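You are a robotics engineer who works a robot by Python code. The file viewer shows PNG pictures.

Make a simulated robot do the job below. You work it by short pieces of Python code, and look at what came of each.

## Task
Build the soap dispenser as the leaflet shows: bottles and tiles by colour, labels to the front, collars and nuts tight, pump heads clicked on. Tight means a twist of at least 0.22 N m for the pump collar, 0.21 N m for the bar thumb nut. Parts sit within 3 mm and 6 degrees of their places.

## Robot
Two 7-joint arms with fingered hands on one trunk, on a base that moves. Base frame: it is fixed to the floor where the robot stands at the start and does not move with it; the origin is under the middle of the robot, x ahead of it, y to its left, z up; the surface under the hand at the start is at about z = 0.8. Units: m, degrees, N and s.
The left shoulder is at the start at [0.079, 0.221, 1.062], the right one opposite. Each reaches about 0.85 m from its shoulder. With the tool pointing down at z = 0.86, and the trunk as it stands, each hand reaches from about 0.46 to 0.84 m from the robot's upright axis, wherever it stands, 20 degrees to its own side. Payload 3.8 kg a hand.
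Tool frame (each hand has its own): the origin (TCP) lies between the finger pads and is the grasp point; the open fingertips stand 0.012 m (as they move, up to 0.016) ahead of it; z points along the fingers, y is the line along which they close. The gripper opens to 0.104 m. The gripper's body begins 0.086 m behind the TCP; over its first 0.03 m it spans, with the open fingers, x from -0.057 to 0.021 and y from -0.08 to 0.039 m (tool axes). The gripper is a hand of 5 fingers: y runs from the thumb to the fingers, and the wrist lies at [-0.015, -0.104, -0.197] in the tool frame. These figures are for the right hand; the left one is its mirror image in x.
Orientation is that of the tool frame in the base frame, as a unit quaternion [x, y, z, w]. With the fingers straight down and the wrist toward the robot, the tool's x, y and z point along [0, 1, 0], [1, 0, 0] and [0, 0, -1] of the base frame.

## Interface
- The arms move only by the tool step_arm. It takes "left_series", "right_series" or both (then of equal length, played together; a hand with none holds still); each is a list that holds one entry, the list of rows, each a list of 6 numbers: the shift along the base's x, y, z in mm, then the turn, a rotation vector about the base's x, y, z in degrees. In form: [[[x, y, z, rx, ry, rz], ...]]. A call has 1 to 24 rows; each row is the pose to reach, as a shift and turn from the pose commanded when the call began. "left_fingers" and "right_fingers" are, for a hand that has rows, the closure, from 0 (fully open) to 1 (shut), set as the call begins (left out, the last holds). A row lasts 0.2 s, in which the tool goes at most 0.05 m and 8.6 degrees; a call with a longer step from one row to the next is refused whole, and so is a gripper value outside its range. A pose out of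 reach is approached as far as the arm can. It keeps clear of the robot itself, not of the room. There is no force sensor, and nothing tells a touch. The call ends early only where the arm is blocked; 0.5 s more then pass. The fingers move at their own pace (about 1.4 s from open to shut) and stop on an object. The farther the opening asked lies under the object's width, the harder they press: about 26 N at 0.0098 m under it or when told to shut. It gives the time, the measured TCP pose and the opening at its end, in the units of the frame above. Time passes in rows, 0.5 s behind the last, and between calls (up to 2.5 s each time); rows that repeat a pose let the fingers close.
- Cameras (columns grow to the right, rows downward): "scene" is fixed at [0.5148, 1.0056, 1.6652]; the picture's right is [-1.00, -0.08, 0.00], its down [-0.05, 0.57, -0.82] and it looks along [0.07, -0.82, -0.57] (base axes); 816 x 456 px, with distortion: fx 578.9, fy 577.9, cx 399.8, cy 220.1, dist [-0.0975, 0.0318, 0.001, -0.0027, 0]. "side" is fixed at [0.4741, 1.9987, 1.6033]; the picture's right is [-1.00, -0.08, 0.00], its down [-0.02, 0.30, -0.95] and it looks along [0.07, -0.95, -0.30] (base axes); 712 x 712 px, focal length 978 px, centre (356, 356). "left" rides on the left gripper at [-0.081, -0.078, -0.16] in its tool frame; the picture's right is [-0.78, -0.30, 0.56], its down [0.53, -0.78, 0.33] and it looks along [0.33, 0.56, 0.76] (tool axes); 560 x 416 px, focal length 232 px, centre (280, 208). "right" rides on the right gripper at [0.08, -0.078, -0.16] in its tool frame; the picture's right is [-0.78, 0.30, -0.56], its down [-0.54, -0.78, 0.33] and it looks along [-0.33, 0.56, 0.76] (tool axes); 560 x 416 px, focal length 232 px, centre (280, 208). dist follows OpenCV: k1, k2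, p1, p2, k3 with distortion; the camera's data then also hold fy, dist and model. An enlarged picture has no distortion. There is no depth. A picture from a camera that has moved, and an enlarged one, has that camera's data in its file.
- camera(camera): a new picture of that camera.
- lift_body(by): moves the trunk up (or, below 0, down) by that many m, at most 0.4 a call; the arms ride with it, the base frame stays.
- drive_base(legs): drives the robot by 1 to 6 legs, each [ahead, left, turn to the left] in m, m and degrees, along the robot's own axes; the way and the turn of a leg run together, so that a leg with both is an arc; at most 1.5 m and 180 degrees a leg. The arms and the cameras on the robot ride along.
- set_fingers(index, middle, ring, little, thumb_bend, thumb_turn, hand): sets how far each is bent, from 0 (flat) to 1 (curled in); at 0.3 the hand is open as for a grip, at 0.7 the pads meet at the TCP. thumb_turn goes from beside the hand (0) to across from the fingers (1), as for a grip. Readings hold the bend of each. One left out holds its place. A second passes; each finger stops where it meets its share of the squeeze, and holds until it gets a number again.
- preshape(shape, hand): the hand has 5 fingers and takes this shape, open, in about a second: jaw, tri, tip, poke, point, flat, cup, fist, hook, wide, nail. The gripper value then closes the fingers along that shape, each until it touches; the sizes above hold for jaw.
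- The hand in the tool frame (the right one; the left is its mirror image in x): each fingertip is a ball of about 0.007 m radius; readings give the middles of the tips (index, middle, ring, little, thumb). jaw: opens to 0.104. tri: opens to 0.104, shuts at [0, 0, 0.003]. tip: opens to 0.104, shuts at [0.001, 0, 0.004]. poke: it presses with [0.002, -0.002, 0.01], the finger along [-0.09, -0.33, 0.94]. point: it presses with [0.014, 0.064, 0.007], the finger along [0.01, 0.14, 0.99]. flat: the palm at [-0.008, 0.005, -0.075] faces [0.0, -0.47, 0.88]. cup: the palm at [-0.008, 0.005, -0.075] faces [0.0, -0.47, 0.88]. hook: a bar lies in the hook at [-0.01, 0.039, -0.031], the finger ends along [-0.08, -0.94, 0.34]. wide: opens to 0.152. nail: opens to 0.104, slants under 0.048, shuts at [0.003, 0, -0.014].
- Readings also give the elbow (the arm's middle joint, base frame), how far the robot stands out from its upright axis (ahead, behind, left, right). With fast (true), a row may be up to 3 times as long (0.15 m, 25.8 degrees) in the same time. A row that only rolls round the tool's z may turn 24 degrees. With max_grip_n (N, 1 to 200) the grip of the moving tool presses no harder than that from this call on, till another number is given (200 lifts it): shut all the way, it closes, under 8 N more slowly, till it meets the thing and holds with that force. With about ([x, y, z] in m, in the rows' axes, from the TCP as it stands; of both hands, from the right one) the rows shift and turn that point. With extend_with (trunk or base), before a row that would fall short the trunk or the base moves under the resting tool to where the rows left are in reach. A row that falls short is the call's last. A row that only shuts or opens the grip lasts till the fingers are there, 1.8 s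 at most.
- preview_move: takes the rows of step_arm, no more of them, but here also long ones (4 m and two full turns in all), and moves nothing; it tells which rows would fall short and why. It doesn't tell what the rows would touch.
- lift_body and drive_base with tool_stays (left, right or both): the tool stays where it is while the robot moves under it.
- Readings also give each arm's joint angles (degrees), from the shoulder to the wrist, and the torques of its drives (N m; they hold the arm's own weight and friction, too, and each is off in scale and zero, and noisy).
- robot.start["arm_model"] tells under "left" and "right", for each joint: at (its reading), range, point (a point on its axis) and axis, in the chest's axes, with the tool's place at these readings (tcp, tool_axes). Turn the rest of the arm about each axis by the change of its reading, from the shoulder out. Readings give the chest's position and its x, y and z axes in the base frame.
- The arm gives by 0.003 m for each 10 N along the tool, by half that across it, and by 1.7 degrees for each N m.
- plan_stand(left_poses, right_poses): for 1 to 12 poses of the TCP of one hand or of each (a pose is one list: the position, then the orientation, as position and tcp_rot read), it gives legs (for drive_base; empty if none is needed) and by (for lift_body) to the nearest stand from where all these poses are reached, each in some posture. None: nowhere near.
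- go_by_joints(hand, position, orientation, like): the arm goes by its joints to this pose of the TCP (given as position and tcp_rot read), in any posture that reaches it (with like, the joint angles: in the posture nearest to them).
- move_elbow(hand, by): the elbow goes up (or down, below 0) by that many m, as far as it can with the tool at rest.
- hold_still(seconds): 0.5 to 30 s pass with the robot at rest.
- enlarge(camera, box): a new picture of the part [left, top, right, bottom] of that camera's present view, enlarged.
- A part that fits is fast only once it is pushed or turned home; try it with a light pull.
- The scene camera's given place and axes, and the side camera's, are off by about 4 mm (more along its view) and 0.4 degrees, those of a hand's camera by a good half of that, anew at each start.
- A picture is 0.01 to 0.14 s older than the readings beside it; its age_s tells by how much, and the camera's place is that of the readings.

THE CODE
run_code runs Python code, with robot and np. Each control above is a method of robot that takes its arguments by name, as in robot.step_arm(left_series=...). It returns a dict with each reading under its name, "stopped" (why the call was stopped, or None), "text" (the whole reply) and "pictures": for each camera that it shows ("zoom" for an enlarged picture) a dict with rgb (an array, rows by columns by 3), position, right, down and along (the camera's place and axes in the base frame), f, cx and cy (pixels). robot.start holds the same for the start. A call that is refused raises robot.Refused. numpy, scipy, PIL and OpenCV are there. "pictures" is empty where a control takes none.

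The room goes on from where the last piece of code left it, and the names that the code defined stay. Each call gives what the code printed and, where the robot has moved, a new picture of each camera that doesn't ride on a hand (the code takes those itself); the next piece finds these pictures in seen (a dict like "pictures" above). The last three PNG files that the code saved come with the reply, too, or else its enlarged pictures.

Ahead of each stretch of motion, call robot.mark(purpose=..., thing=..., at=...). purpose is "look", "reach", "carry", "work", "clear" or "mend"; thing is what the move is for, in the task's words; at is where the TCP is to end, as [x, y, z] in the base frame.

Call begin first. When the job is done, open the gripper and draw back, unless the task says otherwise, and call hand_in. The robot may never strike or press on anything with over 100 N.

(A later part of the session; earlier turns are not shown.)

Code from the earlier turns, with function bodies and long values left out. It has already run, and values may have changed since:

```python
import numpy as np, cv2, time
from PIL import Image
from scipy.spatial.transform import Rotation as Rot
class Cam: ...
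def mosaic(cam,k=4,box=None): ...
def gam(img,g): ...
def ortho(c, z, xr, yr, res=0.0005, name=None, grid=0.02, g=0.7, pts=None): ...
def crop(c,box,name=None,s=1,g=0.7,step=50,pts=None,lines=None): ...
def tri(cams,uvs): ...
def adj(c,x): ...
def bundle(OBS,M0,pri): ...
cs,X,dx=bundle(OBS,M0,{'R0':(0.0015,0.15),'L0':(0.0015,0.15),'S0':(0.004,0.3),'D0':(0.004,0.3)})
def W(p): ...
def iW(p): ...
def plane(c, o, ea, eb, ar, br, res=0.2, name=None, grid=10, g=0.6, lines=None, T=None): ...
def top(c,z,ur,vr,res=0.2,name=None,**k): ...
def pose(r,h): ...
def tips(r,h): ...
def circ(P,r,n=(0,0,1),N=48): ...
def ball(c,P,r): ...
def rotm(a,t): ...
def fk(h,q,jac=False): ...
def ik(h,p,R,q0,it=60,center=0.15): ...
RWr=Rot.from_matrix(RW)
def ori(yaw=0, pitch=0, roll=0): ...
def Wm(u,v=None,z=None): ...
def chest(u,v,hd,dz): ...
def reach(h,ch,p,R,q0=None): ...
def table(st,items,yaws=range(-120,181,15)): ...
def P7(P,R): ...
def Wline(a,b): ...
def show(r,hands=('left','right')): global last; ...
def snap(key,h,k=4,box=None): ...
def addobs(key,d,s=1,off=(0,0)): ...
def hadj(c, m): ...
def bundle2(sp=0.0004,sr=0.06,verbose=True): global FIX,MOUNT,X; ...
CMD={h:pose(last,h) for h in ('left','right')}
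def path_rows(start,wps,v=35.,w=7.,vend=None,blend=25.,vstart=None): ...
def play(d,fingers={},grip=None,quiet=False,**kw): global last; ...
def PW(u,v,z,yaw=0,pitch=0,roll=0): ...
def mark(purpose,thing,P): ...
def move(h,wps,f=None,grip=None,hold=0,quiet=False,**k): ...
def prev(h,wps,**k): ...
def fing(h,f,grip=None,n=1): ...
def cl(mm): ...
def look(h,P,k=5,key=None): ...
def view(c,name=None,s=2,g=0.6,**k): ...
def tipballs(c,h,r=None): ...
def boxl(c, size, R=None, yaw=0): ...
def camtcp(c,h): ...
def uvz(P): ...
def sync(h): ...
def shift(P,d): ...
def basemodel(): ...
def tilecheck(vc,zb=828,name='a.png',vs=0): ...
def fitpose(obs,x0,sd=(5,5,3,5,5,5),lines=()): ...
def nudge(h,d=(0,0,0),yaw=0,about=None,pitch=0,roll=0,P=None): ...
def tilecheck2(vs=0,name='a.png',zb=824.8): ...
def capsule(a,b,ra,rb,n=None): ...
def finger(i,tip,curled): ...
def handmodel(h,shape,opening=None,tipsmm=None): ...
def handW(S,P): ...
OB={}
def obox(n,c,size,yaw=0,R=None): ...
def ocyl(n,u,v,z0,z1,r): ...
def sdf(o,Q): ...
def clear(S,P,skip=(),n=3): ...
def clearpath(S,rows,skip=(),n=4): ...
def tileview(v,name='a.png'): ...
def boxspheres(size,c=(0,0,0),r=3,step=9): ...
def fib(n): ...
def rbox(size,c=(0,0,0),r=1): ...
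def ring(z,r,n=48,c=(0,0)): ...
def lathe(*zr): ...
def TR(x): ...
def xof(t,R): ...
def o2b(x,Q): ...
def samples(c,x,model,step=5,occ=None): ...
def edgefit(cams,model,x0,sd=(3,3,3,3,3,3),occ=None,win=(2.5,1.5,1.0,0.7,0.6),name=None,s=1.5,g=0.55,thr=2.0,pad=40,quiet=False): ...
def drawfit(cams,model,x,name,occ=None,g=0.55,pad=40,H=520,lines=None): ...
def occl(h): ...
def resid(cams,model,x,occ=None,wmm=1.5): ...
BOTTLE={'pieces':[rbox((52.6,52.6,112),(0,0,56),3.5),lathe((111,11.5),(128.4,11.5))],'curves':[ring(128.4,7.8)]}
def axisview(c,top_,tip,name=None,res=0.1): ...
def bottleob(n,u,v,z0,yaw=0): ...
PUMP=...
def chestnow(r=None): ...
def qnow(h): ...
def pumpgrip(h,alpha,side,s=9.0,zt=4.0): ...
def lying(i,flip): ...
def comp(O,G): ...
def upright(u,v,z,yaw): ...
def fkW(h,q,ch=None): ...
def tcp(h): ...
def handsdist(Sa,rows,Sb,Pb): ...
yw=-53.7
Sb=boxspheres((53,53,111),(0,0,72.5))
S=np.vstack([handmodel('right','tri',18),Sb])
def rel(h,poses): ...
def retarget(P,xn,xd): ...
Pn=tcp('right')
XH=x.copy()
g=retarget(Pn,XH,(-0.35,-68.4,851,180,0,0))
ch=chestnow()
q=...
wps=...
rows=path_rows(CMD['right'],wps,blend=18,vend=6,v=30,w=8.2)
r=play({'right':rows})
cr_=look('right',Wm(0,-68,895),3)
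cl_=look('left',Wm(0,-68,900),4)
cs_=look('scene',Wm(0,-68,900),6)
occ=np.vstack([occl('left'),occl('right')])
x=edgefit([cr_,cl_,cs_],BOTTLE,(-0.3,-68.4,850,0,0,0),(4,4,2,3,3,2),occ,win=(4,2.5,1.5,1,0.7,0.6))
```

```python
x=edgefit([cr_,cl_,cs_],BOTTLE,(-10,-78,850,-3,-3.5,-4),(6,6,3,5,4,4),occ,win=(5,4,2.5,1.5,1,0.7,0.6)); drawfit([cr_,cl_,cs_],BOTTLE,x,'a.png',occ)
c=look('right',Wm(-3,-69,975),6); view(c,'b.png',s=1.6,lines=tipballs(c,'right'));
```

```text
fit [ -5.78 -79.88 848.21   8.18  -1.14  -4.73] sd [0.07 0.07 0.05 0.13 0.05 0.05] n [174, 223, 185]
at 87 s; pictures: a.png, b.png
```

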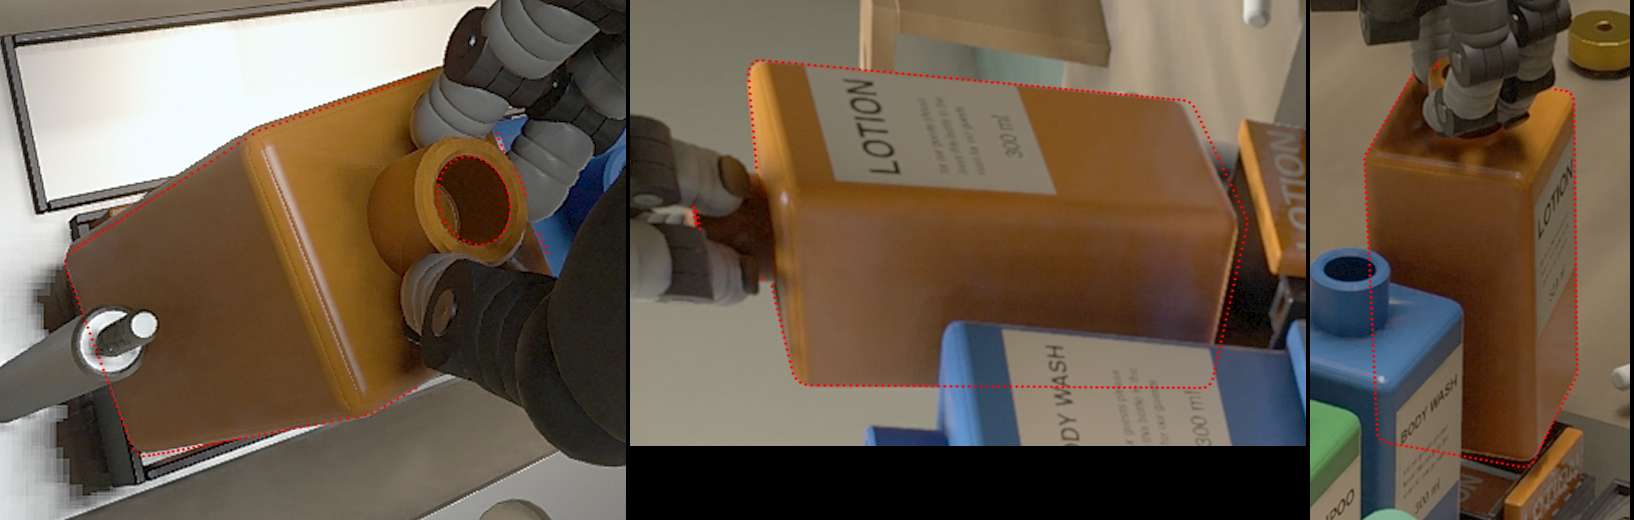

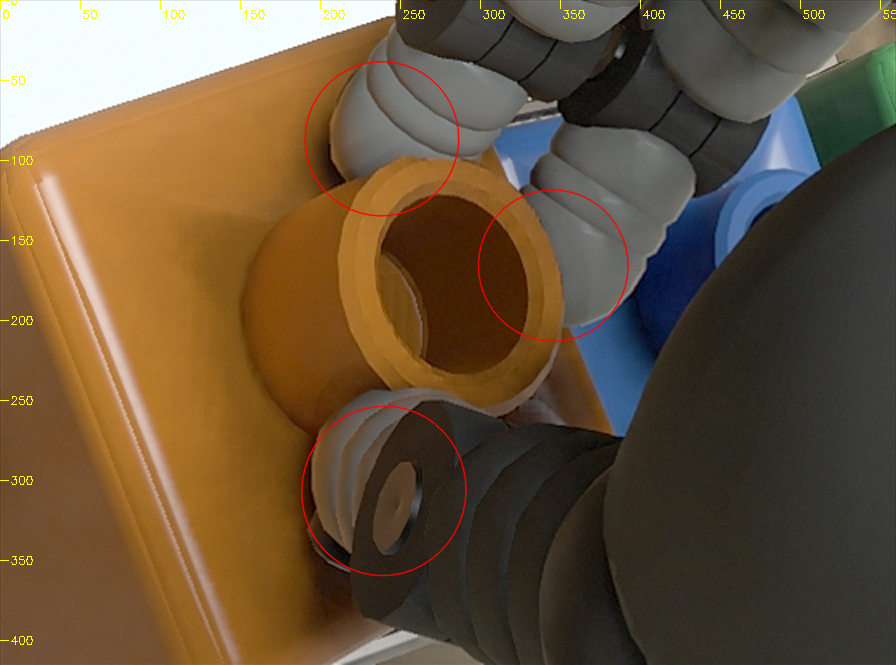

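```python
g=retarget(CMD['right'],x,(-0.35,-68.4,845,0,0,0)); print(uvz(g))
r=move('right',[g],v=14,w=6); print(uvz(tcp('right')),r['right_fingertips'])
cr_=look('right',Wm(0,-68,890),3); cl_=look('left',Wm(0,-68,895),4); cs_=look('scene',Wm(0,-68,895),6)
occ=np.vstack([occl('left'),occl('right')])
x=edgefit([cr_,cl_,cs_],BOTTLE,(-0.3,-68.4,845,0,0,0),(4,4,2,3,3,2),occ,win=(4,2.5,1.5,1,0.7,0.6)); drawfit([cr_,cl_,cs_],BOTTLE,x,'a.png',occ)
```

```text
[  4.22 -66.85 975.28 131.05   2.85  -1.56]
right uvz [  2.7 -66.6 975.8] yaw/pitch/roll [131.2   2.9  -1.6] open 0.0115 tri q [74.9, 22.3, -65.0, 66.1, 106.8, -96.6, -88.3]
   err mm [-1.5  0.3  0.5] deg [ 0.06 -0.04  0.16] t 88.6
[  2.37 -66.66 975.61 131.22   2.88  -1.59] [[0.0098, 0.0138, 0.0041], [-0.0101, 0.0109, 0.0039], [-0.0254, -0.0049, -0.0655], [-0.0368, -0.0056, -0.0709], [-0.0009, -0.0166, 0.0024]]
fit [  1.52 -66.87 845.72  -2.52   0.65  -0.16] sd [0.08 0.1  0.05 0.18 0.05 0.07] n [198, 227, 185]
at 89 s; pictures: scene, side, a.png
```

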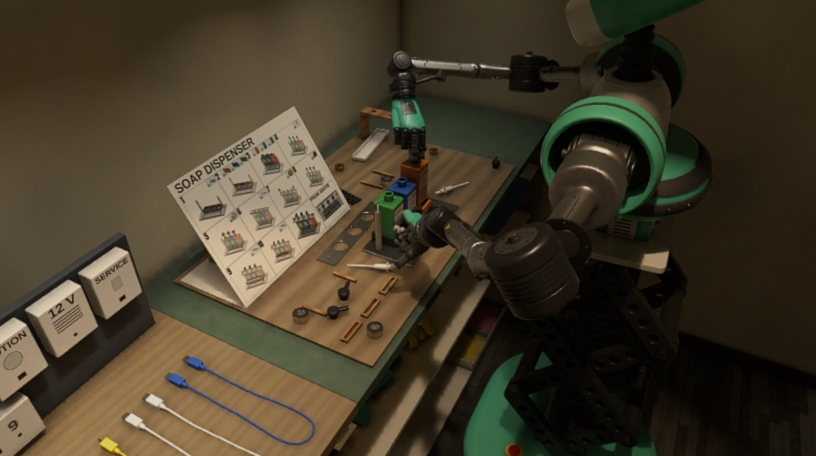

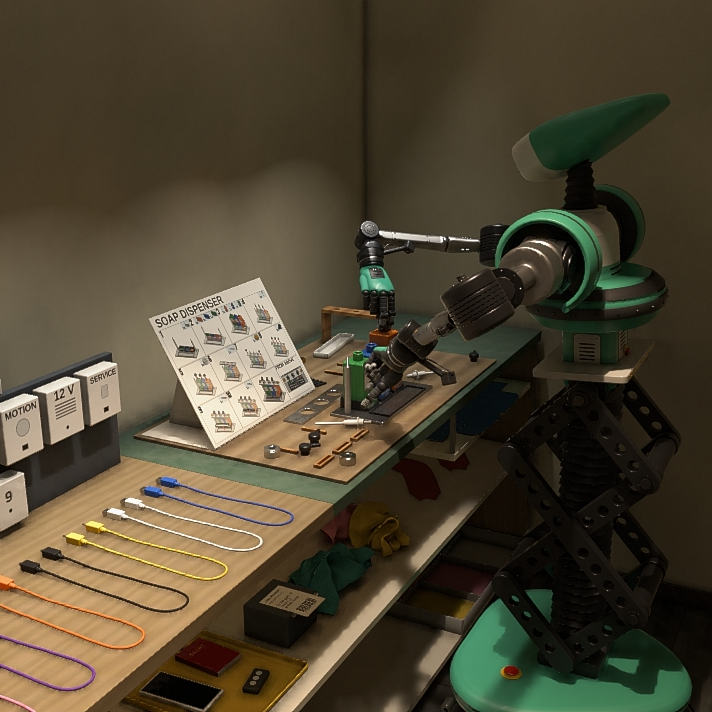

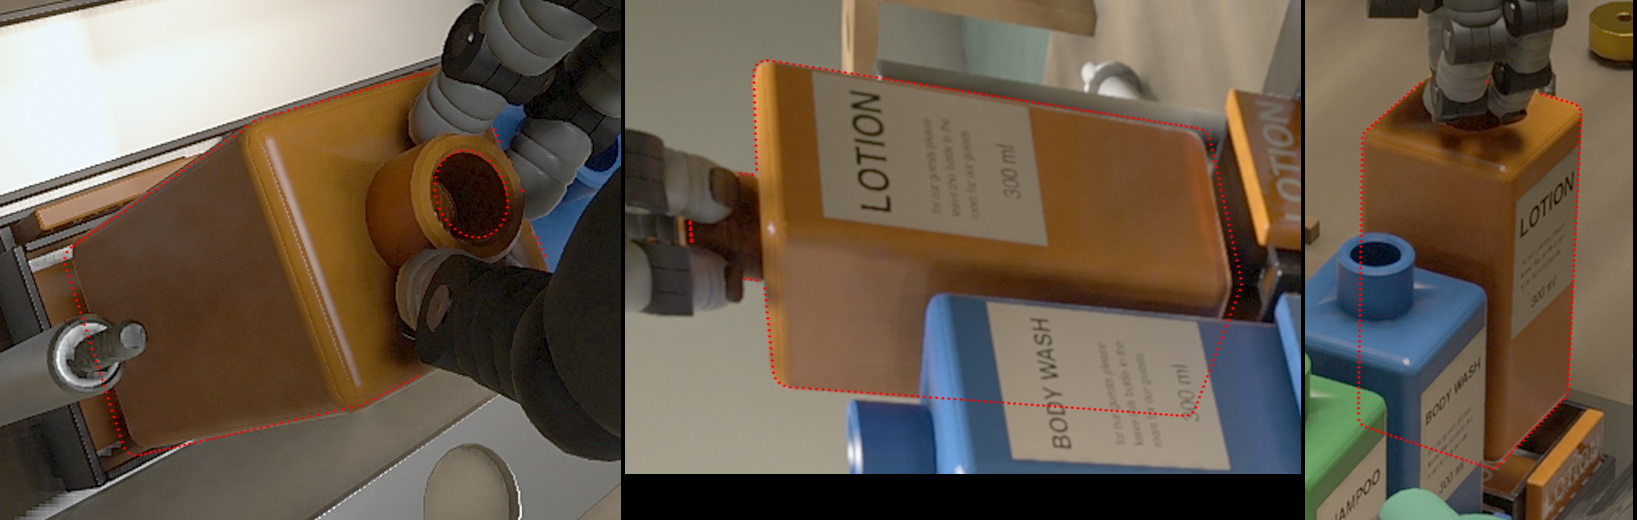

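```python
BOTTLE={'pieces':[rbox((52.6,52.6,110.6),(0,0,55.3),3.5),lathe((110,11.5),(127.2,11.5))],'curves':[ring(127.2,7.8)]}
x=edgefit([cr_,cl_,cs_],BOTTLE,(1.5,-64.5,847,-1,0.6,1),(4,4,2,3,3,2),occ,win=(3,2.5,1.5,1,0.7,0.6)); drawfit([cr_,cl_,cs_],BOTTLE,x,'a.png',occ)
top(cr_,846.5,(-45,45),(-110,-30),0.15,'b.png',grid=5);
```

```text
fit [  0.49 -64.79 847.46  -2.18   0.04   1.13] sd [0.07 0.08 0.05 0.16 0.05 0.06] n [240, 255, 187]
at 89 s; pictures: a.png, b.png
```

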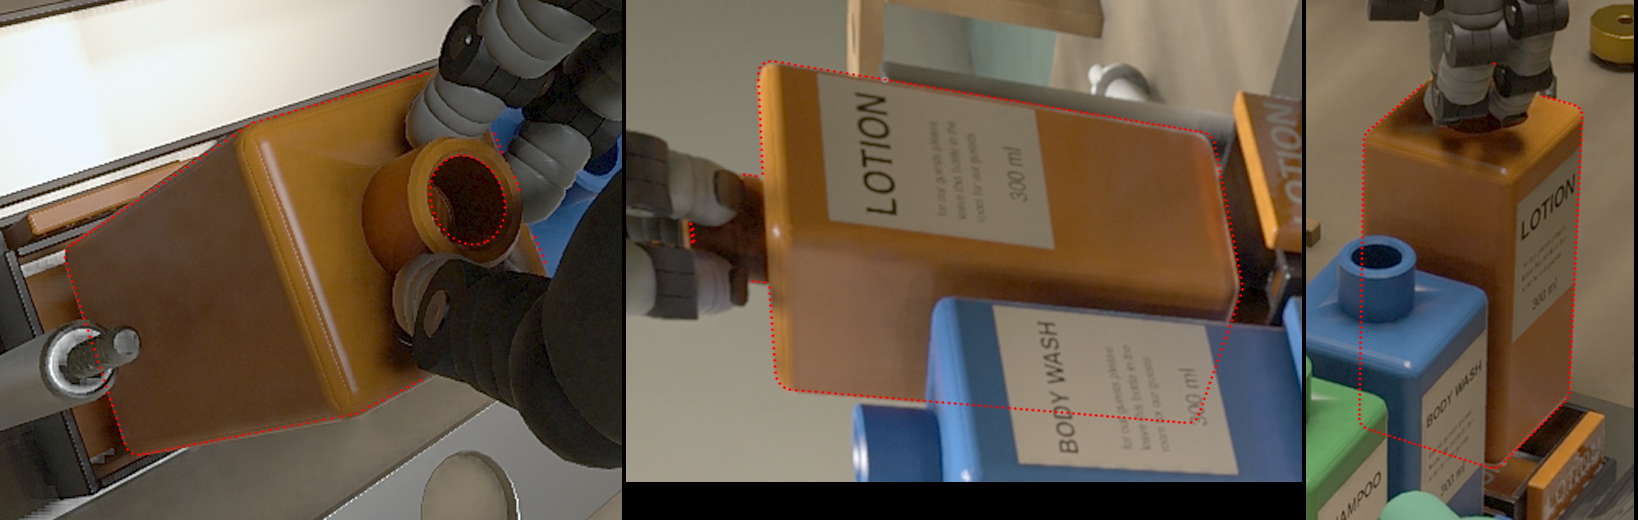

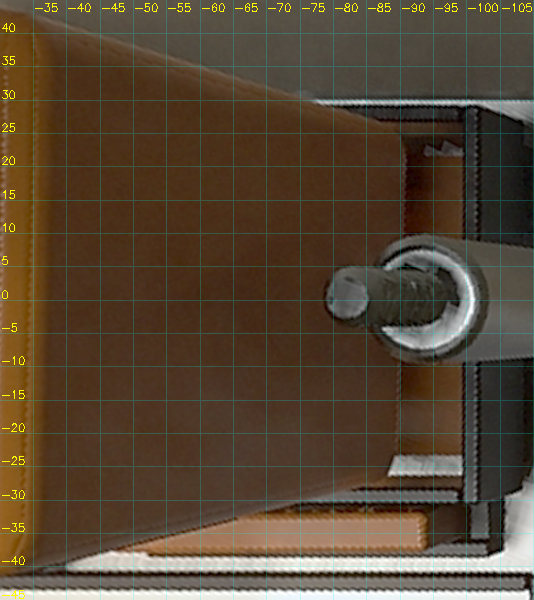

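```python
g1=retarget(CMD['right'],x,(-0.35,-68.2,843,0,0,0.3)); g2=shift(g1,(0,0,-22))
r=move('right',[g1,g2],v=10,vend=4,blend=2,vstart=5); print(uvz(tcp('right')),r['right_fingertips'],r['right_joint torques'])
cr_=look('right',Wm(0,-68,875),3); cl_=look('left',Wm(0,-68,880),4); cs_=look('scene',Wm(0,-68,880),6)
occ=np.vstack([occl('left'),occl('right')])
x=edgefit([cr_,cl_,cs_],BOTTLE,(-0.3,-68.4,821,0,0,0),(4,4,2,3,3,2),occ,win=(2.5,1.5,1,0.7,0.6)); drawfit([cr_,cl_,cs_],BOTTLE,x,'a.png',occ)
```

```text
right uvz [  2.9 -66.5 948.4] yaw/pitch/roll [133.3   2.3  -0.8] open 0.0114 tri q [73.5, 20.7, -66.3, 63.1, 104.9, -96.8, -92.2]
   err mm [-0.7  1.8 -0.5] deg [-0.11  0.17  0.08] t 89.8
[  2.18 -67.76 948.35 133.37   2.31  -0.9 ] [[0.0105, 0.013, 0.0033], [-0.0102, 0.011, 0.0026], [-0.0254, -0.0049, -0.0655], [-0.0368, -0.0056, -0.0709], [-0.0009, -0.0166, 0.0024]] [14.29, -0.85, 5.42, 5.76, 0.59, 0.01, 0.3]
fit [  0.43 -68.32 820.41  -0.95   0.22  -0.41] sd [0.08 0.09 0.05 0.16 0.05 0.07] n [185, 238, 167]
at 90 s; pictures: scene, side, a.png
```

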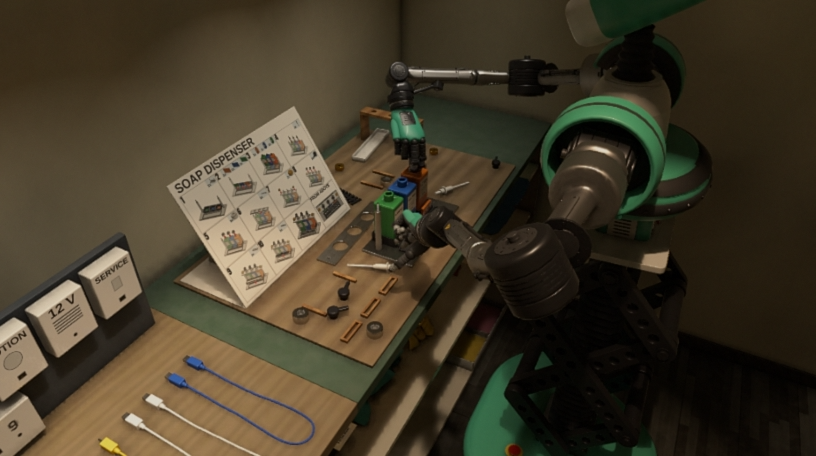

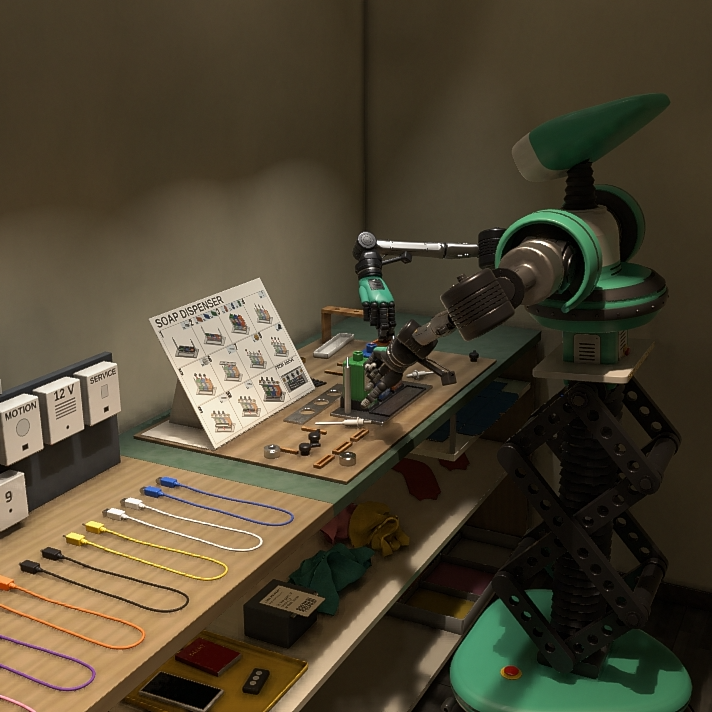

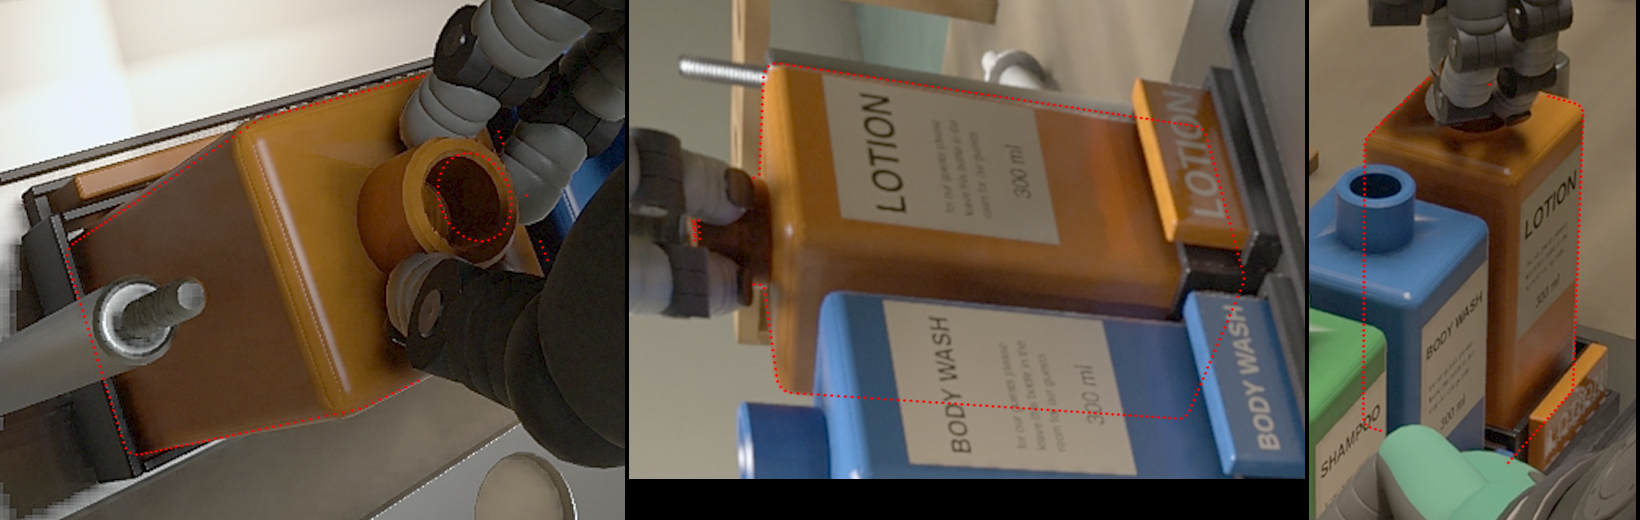

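```python
r=move('right',[nudge('right',(-0.6,0,-7.0))],v=8,vend=3); print(uvz(tcp('right')),r['right_joint torques'])
bottleob('b_orange',-0.3,-68.4,814.5)
PT={i:(iW(X['p%dtop'%i])*1000,iW(X['p%dtip'%i])*1000) for i in (1,2,3)}
def pickpose(i,G): return [P for P in [comp(lying(i,f),G) for f in (1,-1)] if P[1].apply([0,0,1])[2]<-0.3][0]
G3=pumpgrip('right',75,'B'); PK3=pickpose(3,G3); print(uvz(PK3))
wait=shift(PK3,(0,0,70))
wps=[nudge('right',(0,0,38)),PW(50,-190,985,80,0,5),wait]
rows=path_rows(CMD['right'],wps,blend=18,v=38,w=8); print(len(rows),clearpath(handmodel('right','tri',42),rows))
mark('clear','orange bottle',wait)
r=fing('right',cl(42))
r=play({'right':rows})
cl_=look('left',Wm(0,0,900),3); cs_=look('scene',Wm(0,0,900),5); cd_=look('side',Wm(0,0,900),8)
NECK={'pieces':[lathe((-14,11.5),(0,11.5))],'curves':[ring(0,7.8),ring(0,11.5)]}
NK={}
for n,v in (('green',68),('blue',-0.5),('orange',-68.4)):
    NK[n]=edgefit([cl_,cs_,cd_],NECK,(0,v,941.6,0,0,0),(2,2,1,.01,.01,.01),occl('left'),name={'green':'a.png','blue':'b.png','orange':'c.png'}[n],pad=15)
```

```text
right uvz [  2.6 -68.  942.8] yaw/pitch/roll [133.5   2.3  -0.9] open 0.0114 tri q [72.9, 20.7, -66.4, 63.0, 104.5, -96.4, -92.7]
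   err mm [-0.3  0.3  0.9] deg [-0.04  0.07  0.21] t 90.7
[  2.34 -68.28 943.08 133.44   2.25  -0.92] [13.31, 0.04, 4.99, 4.71, 0.3, -0.1, 0.28]
[ 103.57 -274.79  824.52   23.87   -0.      9.67]
17 [(15.3, 'b_orangeN', (9, 27, 5), 0), (24.0, 'b_orange', (0, -27, 5), 0), (27.1, 'studR', (9, 27, 5), 4), (28.9, 'b_blueN', (-8, 26, 5), 0)]
right uvz [  2.4 -67.9 941.1] yaw/pitch/roll [133.3   2.3  -0.8] open 0.0421 tri q [72.8, 20.7, -66.4, 62.9, 104.5, -96.4, -92.8]
   err mm [-0.6  0.4 -0.8] deg [-0.11  0.17  0.08] t 92.4
right uvz [ 103.6 -274.9  894. ] yaw/pitch/roll [23.9  0.   9.8] open 0.0421 tri q [62.1, 53.6, -64.8, 79.3, 84.0, -48.4, -3.3]
   err mm [-0.  -0.1 -0.5] deg [0.14 0.04 0.07] t 96.1
fit [  0.3   68.17 942.49  -0.     0.    -0.  ] sd [0.13 0.17 0.09 0.01 0.01 0.01] n [19, 121, 146]
fit [  1.01  -1.16 942.11  -0.     0.    -0.  ] sd [0.12 0.17 0.08 0.01 0.01 0.01] n [75, 115, 86]
fit [ -0.53 -69.55 941.92   0.    -0.    -0.  ] sd [0.12 0.19 0.08 0.01 0.01 0.01] n [84, 110, 104]
at 96 s; pictures: scene, side, a.png, b.png, c.png
```

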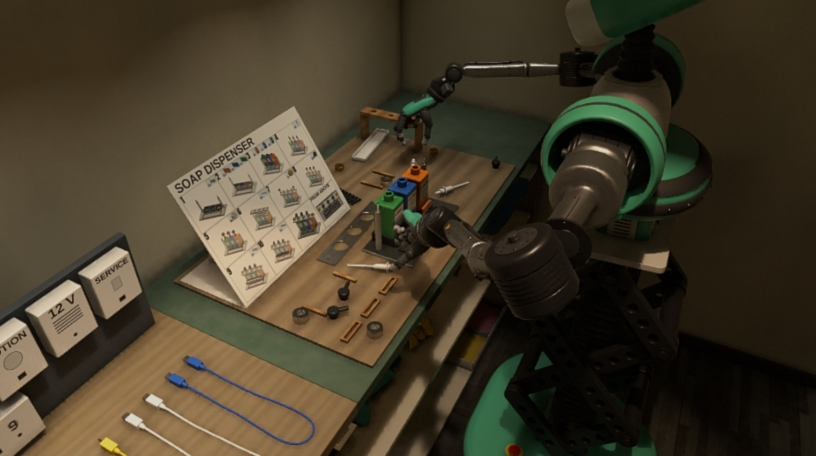

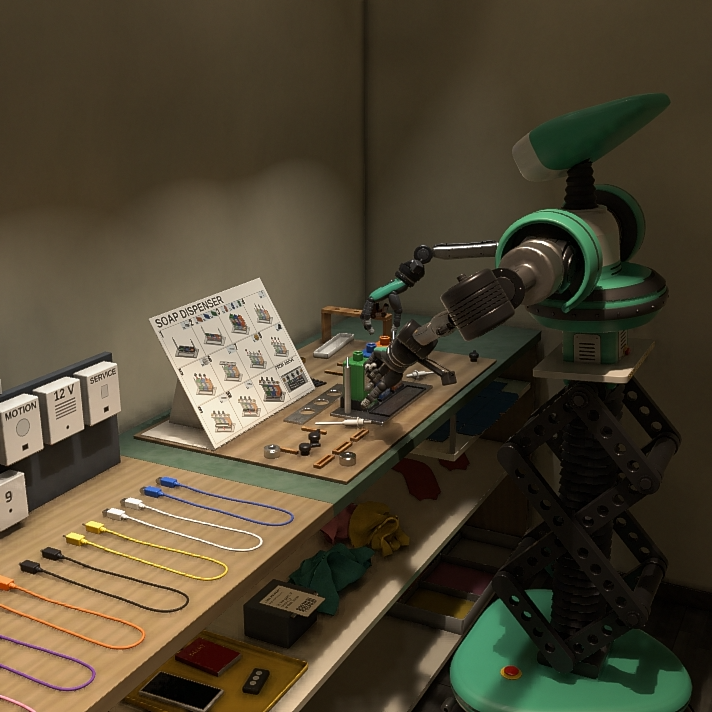

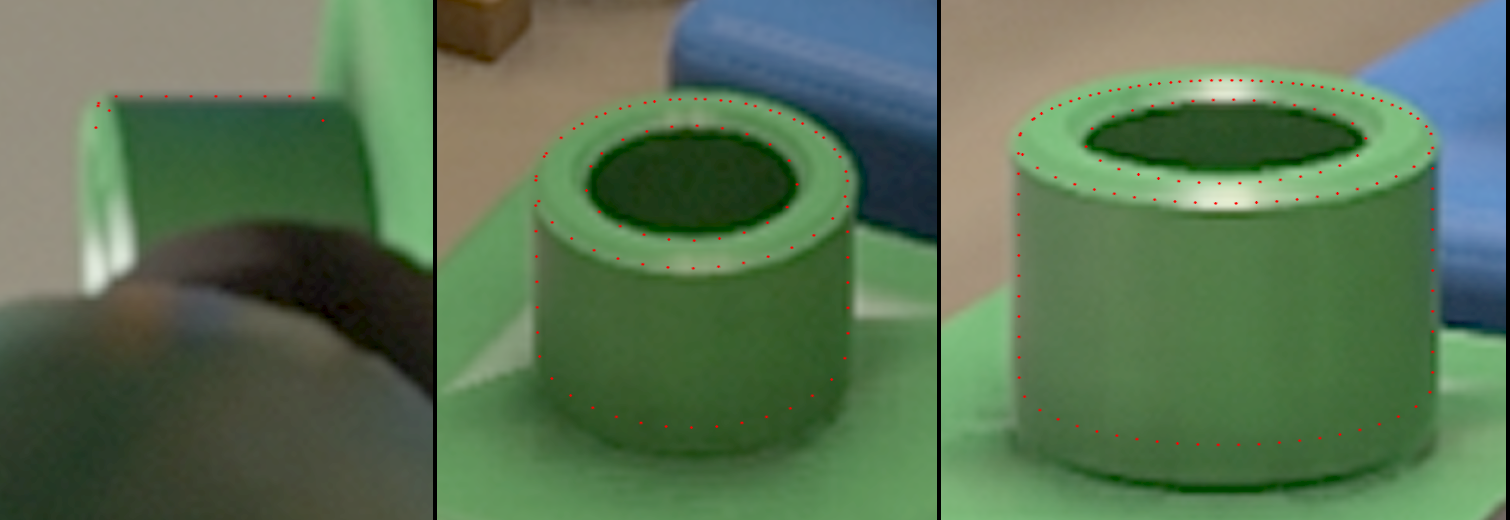

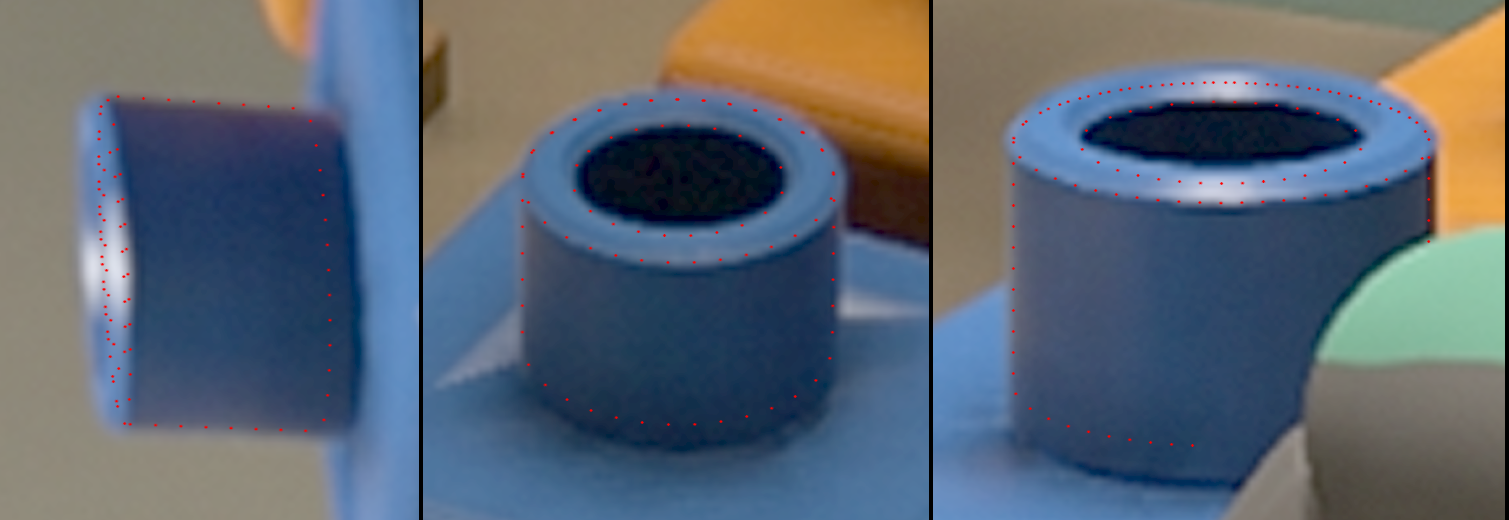

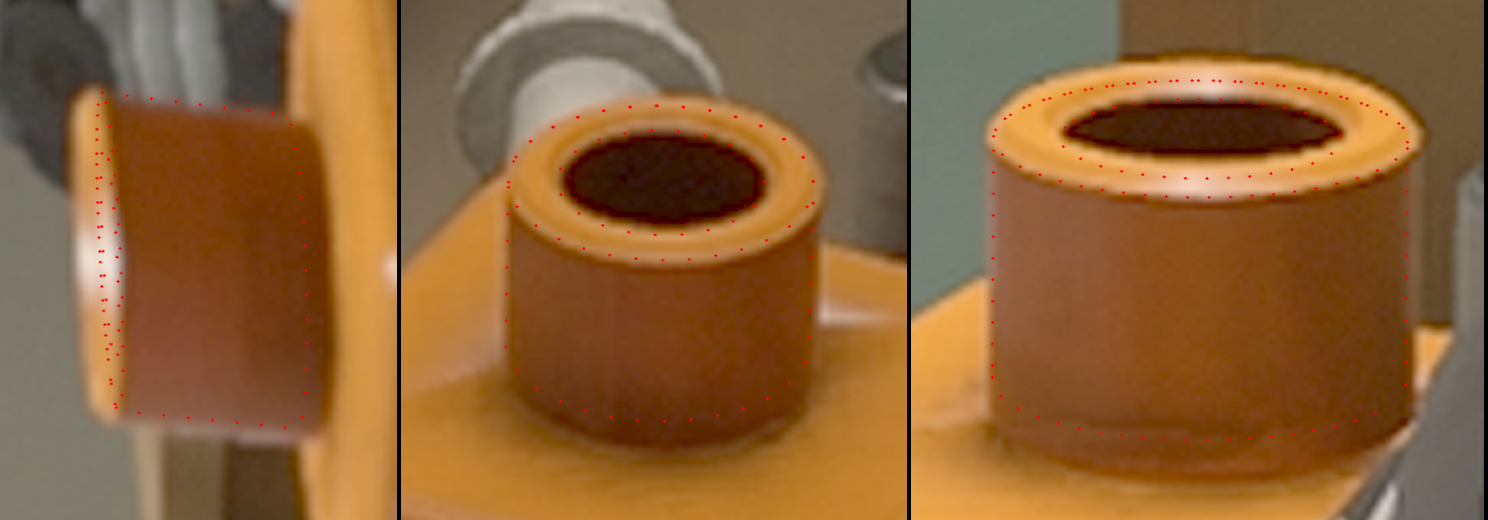

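```python
NECK={'pieces':[lathe((-16,11.8),(-1,11.8),(0,10.8))],'curves':[ring(-1,11.8)]}
def xlying(i,flip=1):
    t,R=lying(i,flip); return t,R
def fitfree(cams,model,O,sd,occ=None,name=None,**k):
    """edge fit about any start pose O=(t,Rot); returns (t,Rot)"""
    m={kk:[O[1].apply(q) for q in v] for kk,v in model.items()}
    x=edgefit(cams,m,np.r_[O[0],0,0,0],sd,occ,name=name,quiet=True,**k); t,R=TR(x); O2=(t,R*O[1]); print('fit',np.round(t,2),'axis',np.round(O2[1].apply([0,0,1]),4),'moved',np.round(x-np.r_[O[0],0,0,0],2)); return O2
G1=pumpgrip('left',45,'A',s=-11.5); PK1=shift(pickpose(1,G1),(0,0,0.8)); print(uvz(PK1))
pre=(PK1[0]-PK1[1].apply([0,0,0.012])+[0,0,0.016],PK1[1])
print(clear(handmodel('left','tip',104),CMD['left']),clearpath(handmodel('left','tip',28),path_rows(CMD['left'],[pre,PK1])))
mark('reach','pump',PK1)
r=robot.preshape(shape='tip',hand='left'); show(r,['left']); print(r['left_fingertips'])
r=move('left',[pre],f=cl(28),v=30,vend=7); print(uvz(tcp('left')),r['left_fingertips'])
cl_=look('left',Wm(-40,178,822),3); cs_=look('scene',Wm(-30,180,830),7); cd_=look('side',Wm(-30,180,835),10)
view(cl_,'a.png',s=1.6,lines=tipballs(cl_,'left')); view(cd_,'b.png',s=1.2,g=0.5,lines=tipballs(cd_,'left'))
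O1=fitfree([cl_,cs_,cd_],PUMP,lying(1,1),(2,2,1,2,2,2),occl('left'),name='c.png')
```

```text
[-42.89 176.67 823.28 -73.32  -0.    39.43]
[(67.1, 'postL', (-1, 59, 5)), (67.4, 'b_green', (-1, 59, 5)), (72.6, 'base', (-1, 59, 5))] [(3.8, 'board', (-1, 19, 5), 4), (8.4, 'base', (-1, 29, -8), 4), (31.7, 'postL', (-1, 29, -8), 4), (35.3, 'pockets', (-4, 35, -31), 4)]
left uvz [-95.4 206.3 899. ] yaw/pitch/roll [-73.5  -0.   39.1] open 0.0979 tip q [7.1, 90.9, -37.7, 137.6, 20.1, -22.2, -0.1]
[[-0.0021, 0.0581, 0.0025], [0.009, -0.0028, -0.0451], [0.0247, -0.0068, -0.055], [0.0362, -0.0078, -0.0617], [0.0011, -0.0589, 0.0023]]
left uvz [-50.  173.2 845.2] yaw/pitch/roll [-73.5  -0.2  39.1] open 0.0376 tip q [14.3, 68.2, -43.5, 124.4, 28.5, -29.7, -22.2]
   err mm [ 0.1 -1.3 -3.4] deg [ 0.01  0.37 -0.12] t 98.4
[-50.01 173.55 845.51 -73.44  -0.11  39.1 ] [[-0.0004, 0.0229, 0.0037], [0.0094, -0.0045, -0.0474], [0.0247, -0.0068, -0.055], [0.0362, -0.0078, -0.0617], [-0.0003, -0.0291, 0.0021]]
fit [-52.33 173.85 819.36] axis [-0.9565 -0.274   0.1002] moved [-0.17 -0.04 -0.51 -0.67 -0.08 -0.37]
at 98 s; pictures: scene, side, a.png, b.png, c.png
```

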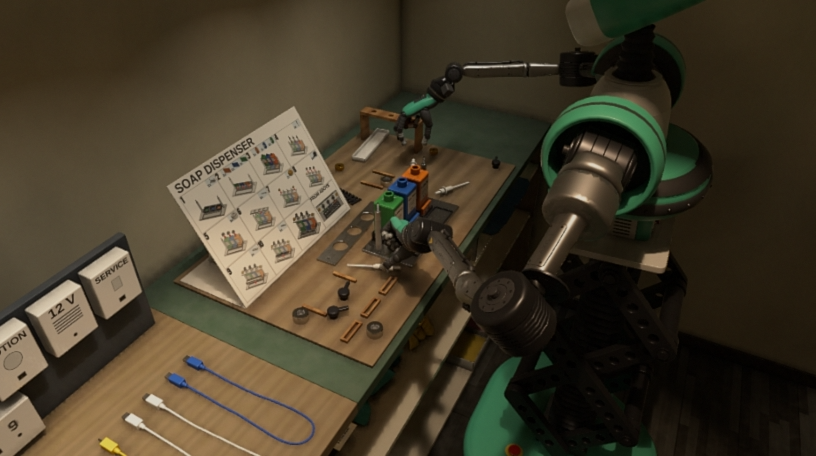

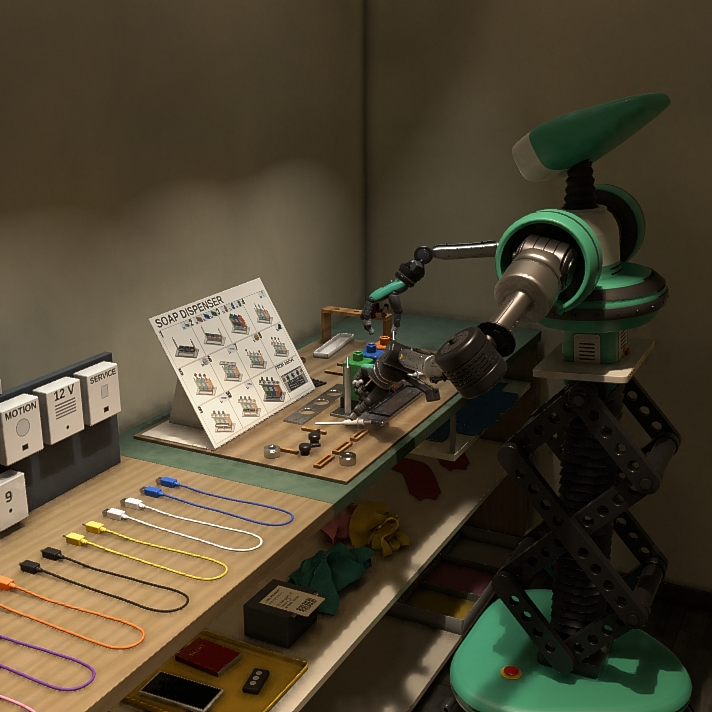

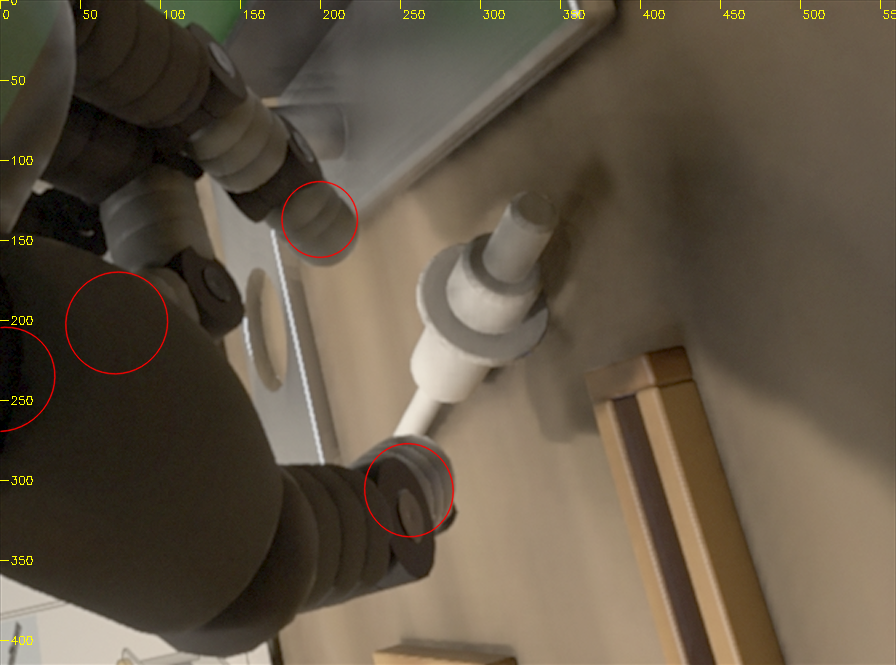

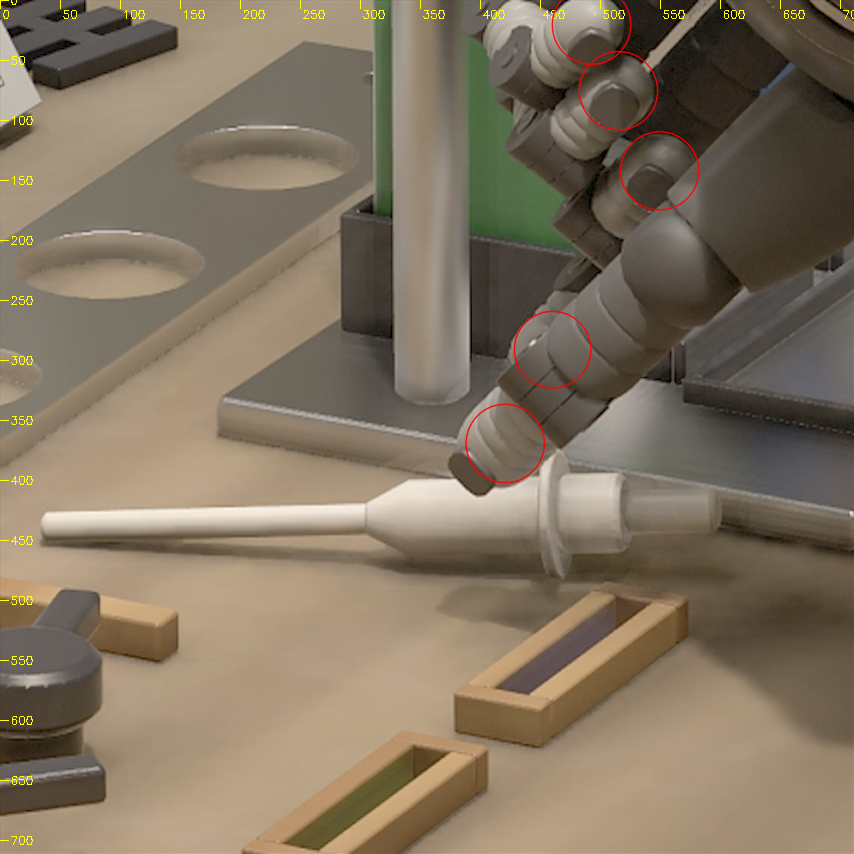

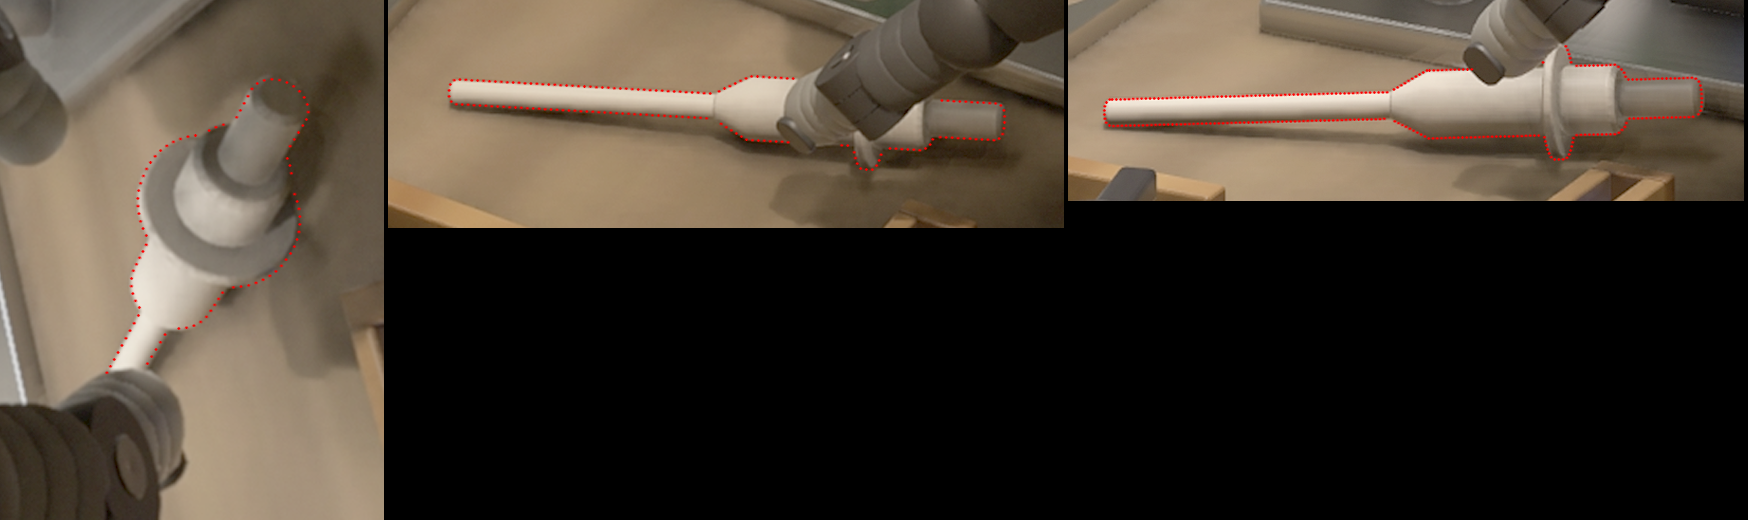

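```python
def pumpgrip(h,alpha,side,s=9.0,zt=3.2):
    sg=(1 if side=='A' else -1)*(1 if h=='right' else -1); a=np.radians(alpha)
    zp=np.array([sg*np.sin(a),0,-np.cos(a)]); yp=np.array([0,1,0.]); Rp=np.array([np.cross(yp,zp),yp,zp]).T
    R=Rot.from_matrix(Rp).inv(); return np.array([0,0,s])-R.apply([0.4 if h=='right' else -0.4,0,zt]),R
def setPT(i,O): a=O[1].apply([0,0,1]); PT[i]=(O[0]+a*30.5,O[0]-a*94.5)
setPT(1,O1); G1=pumpgrip('left',45,'A',s=-11.5); PK1=shift(pickpose(1,G1),(0,0,0.8)); print(uvz(PK1))
r=move('left',[shift(PK1,(0,0.5,2.0))],v=12,vend=4); Pn=tcp('left'); print(uvz(Pn),r['left_fingertips'],r['left_joint torques'])
cl_=look('left',Wm(-42,177,820),4); cd_=look('side',Wm(-40,180,825),14)
a=view(cl_,s=1.5,lines=tipballs(cl_,'left')); b=view(cd_,s=1,g=0.5,lines=tipballs(cd_,'left'))[40:664]; Image.fromarray(np.hstack([a,b])).save('a.png')
print('tips',iW(tips(last,'left')[[0,4]])*1000,'axis pt',O1[0]+O1[1].apply([0,0,-11.5]))
```

```text
[-42.98 176.53 821.74 -74.02  -0.    39.25]
left uvz [-42.2 177.  822.6] yaw/pitch/roll [-73.9  -0.2  39. ] open 0.0286 tip q [15.2, 65.6, -45.8, 119.6, 29.1, -26.9, -25.3]
   err mm [ 0.8 -0.  -1.2] deg [0.04 0.3  0.22] t 99.6
[-42.8  176.8  822.49 -73.87  -0.13  39.03] [[-0.001, 0.0209, 0.004], [0.0094, -0.0045, -0.0474], [0.0247, -0.0068, -0.055], [0.0362, -0.0078, -0.0617], [0.0, -0.0222, 0.0026]] [8.26, 5.93, 10.07, 5.96, -0.27, 0.7, 0.05]
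tips [[-34.7082 157.4288 818.7968]
 [-46.829  198.7856 820.6042]] axis pt [-41.3309 177.0043 818.2096]
at 100 s; pictures: scene, side, a.png
```

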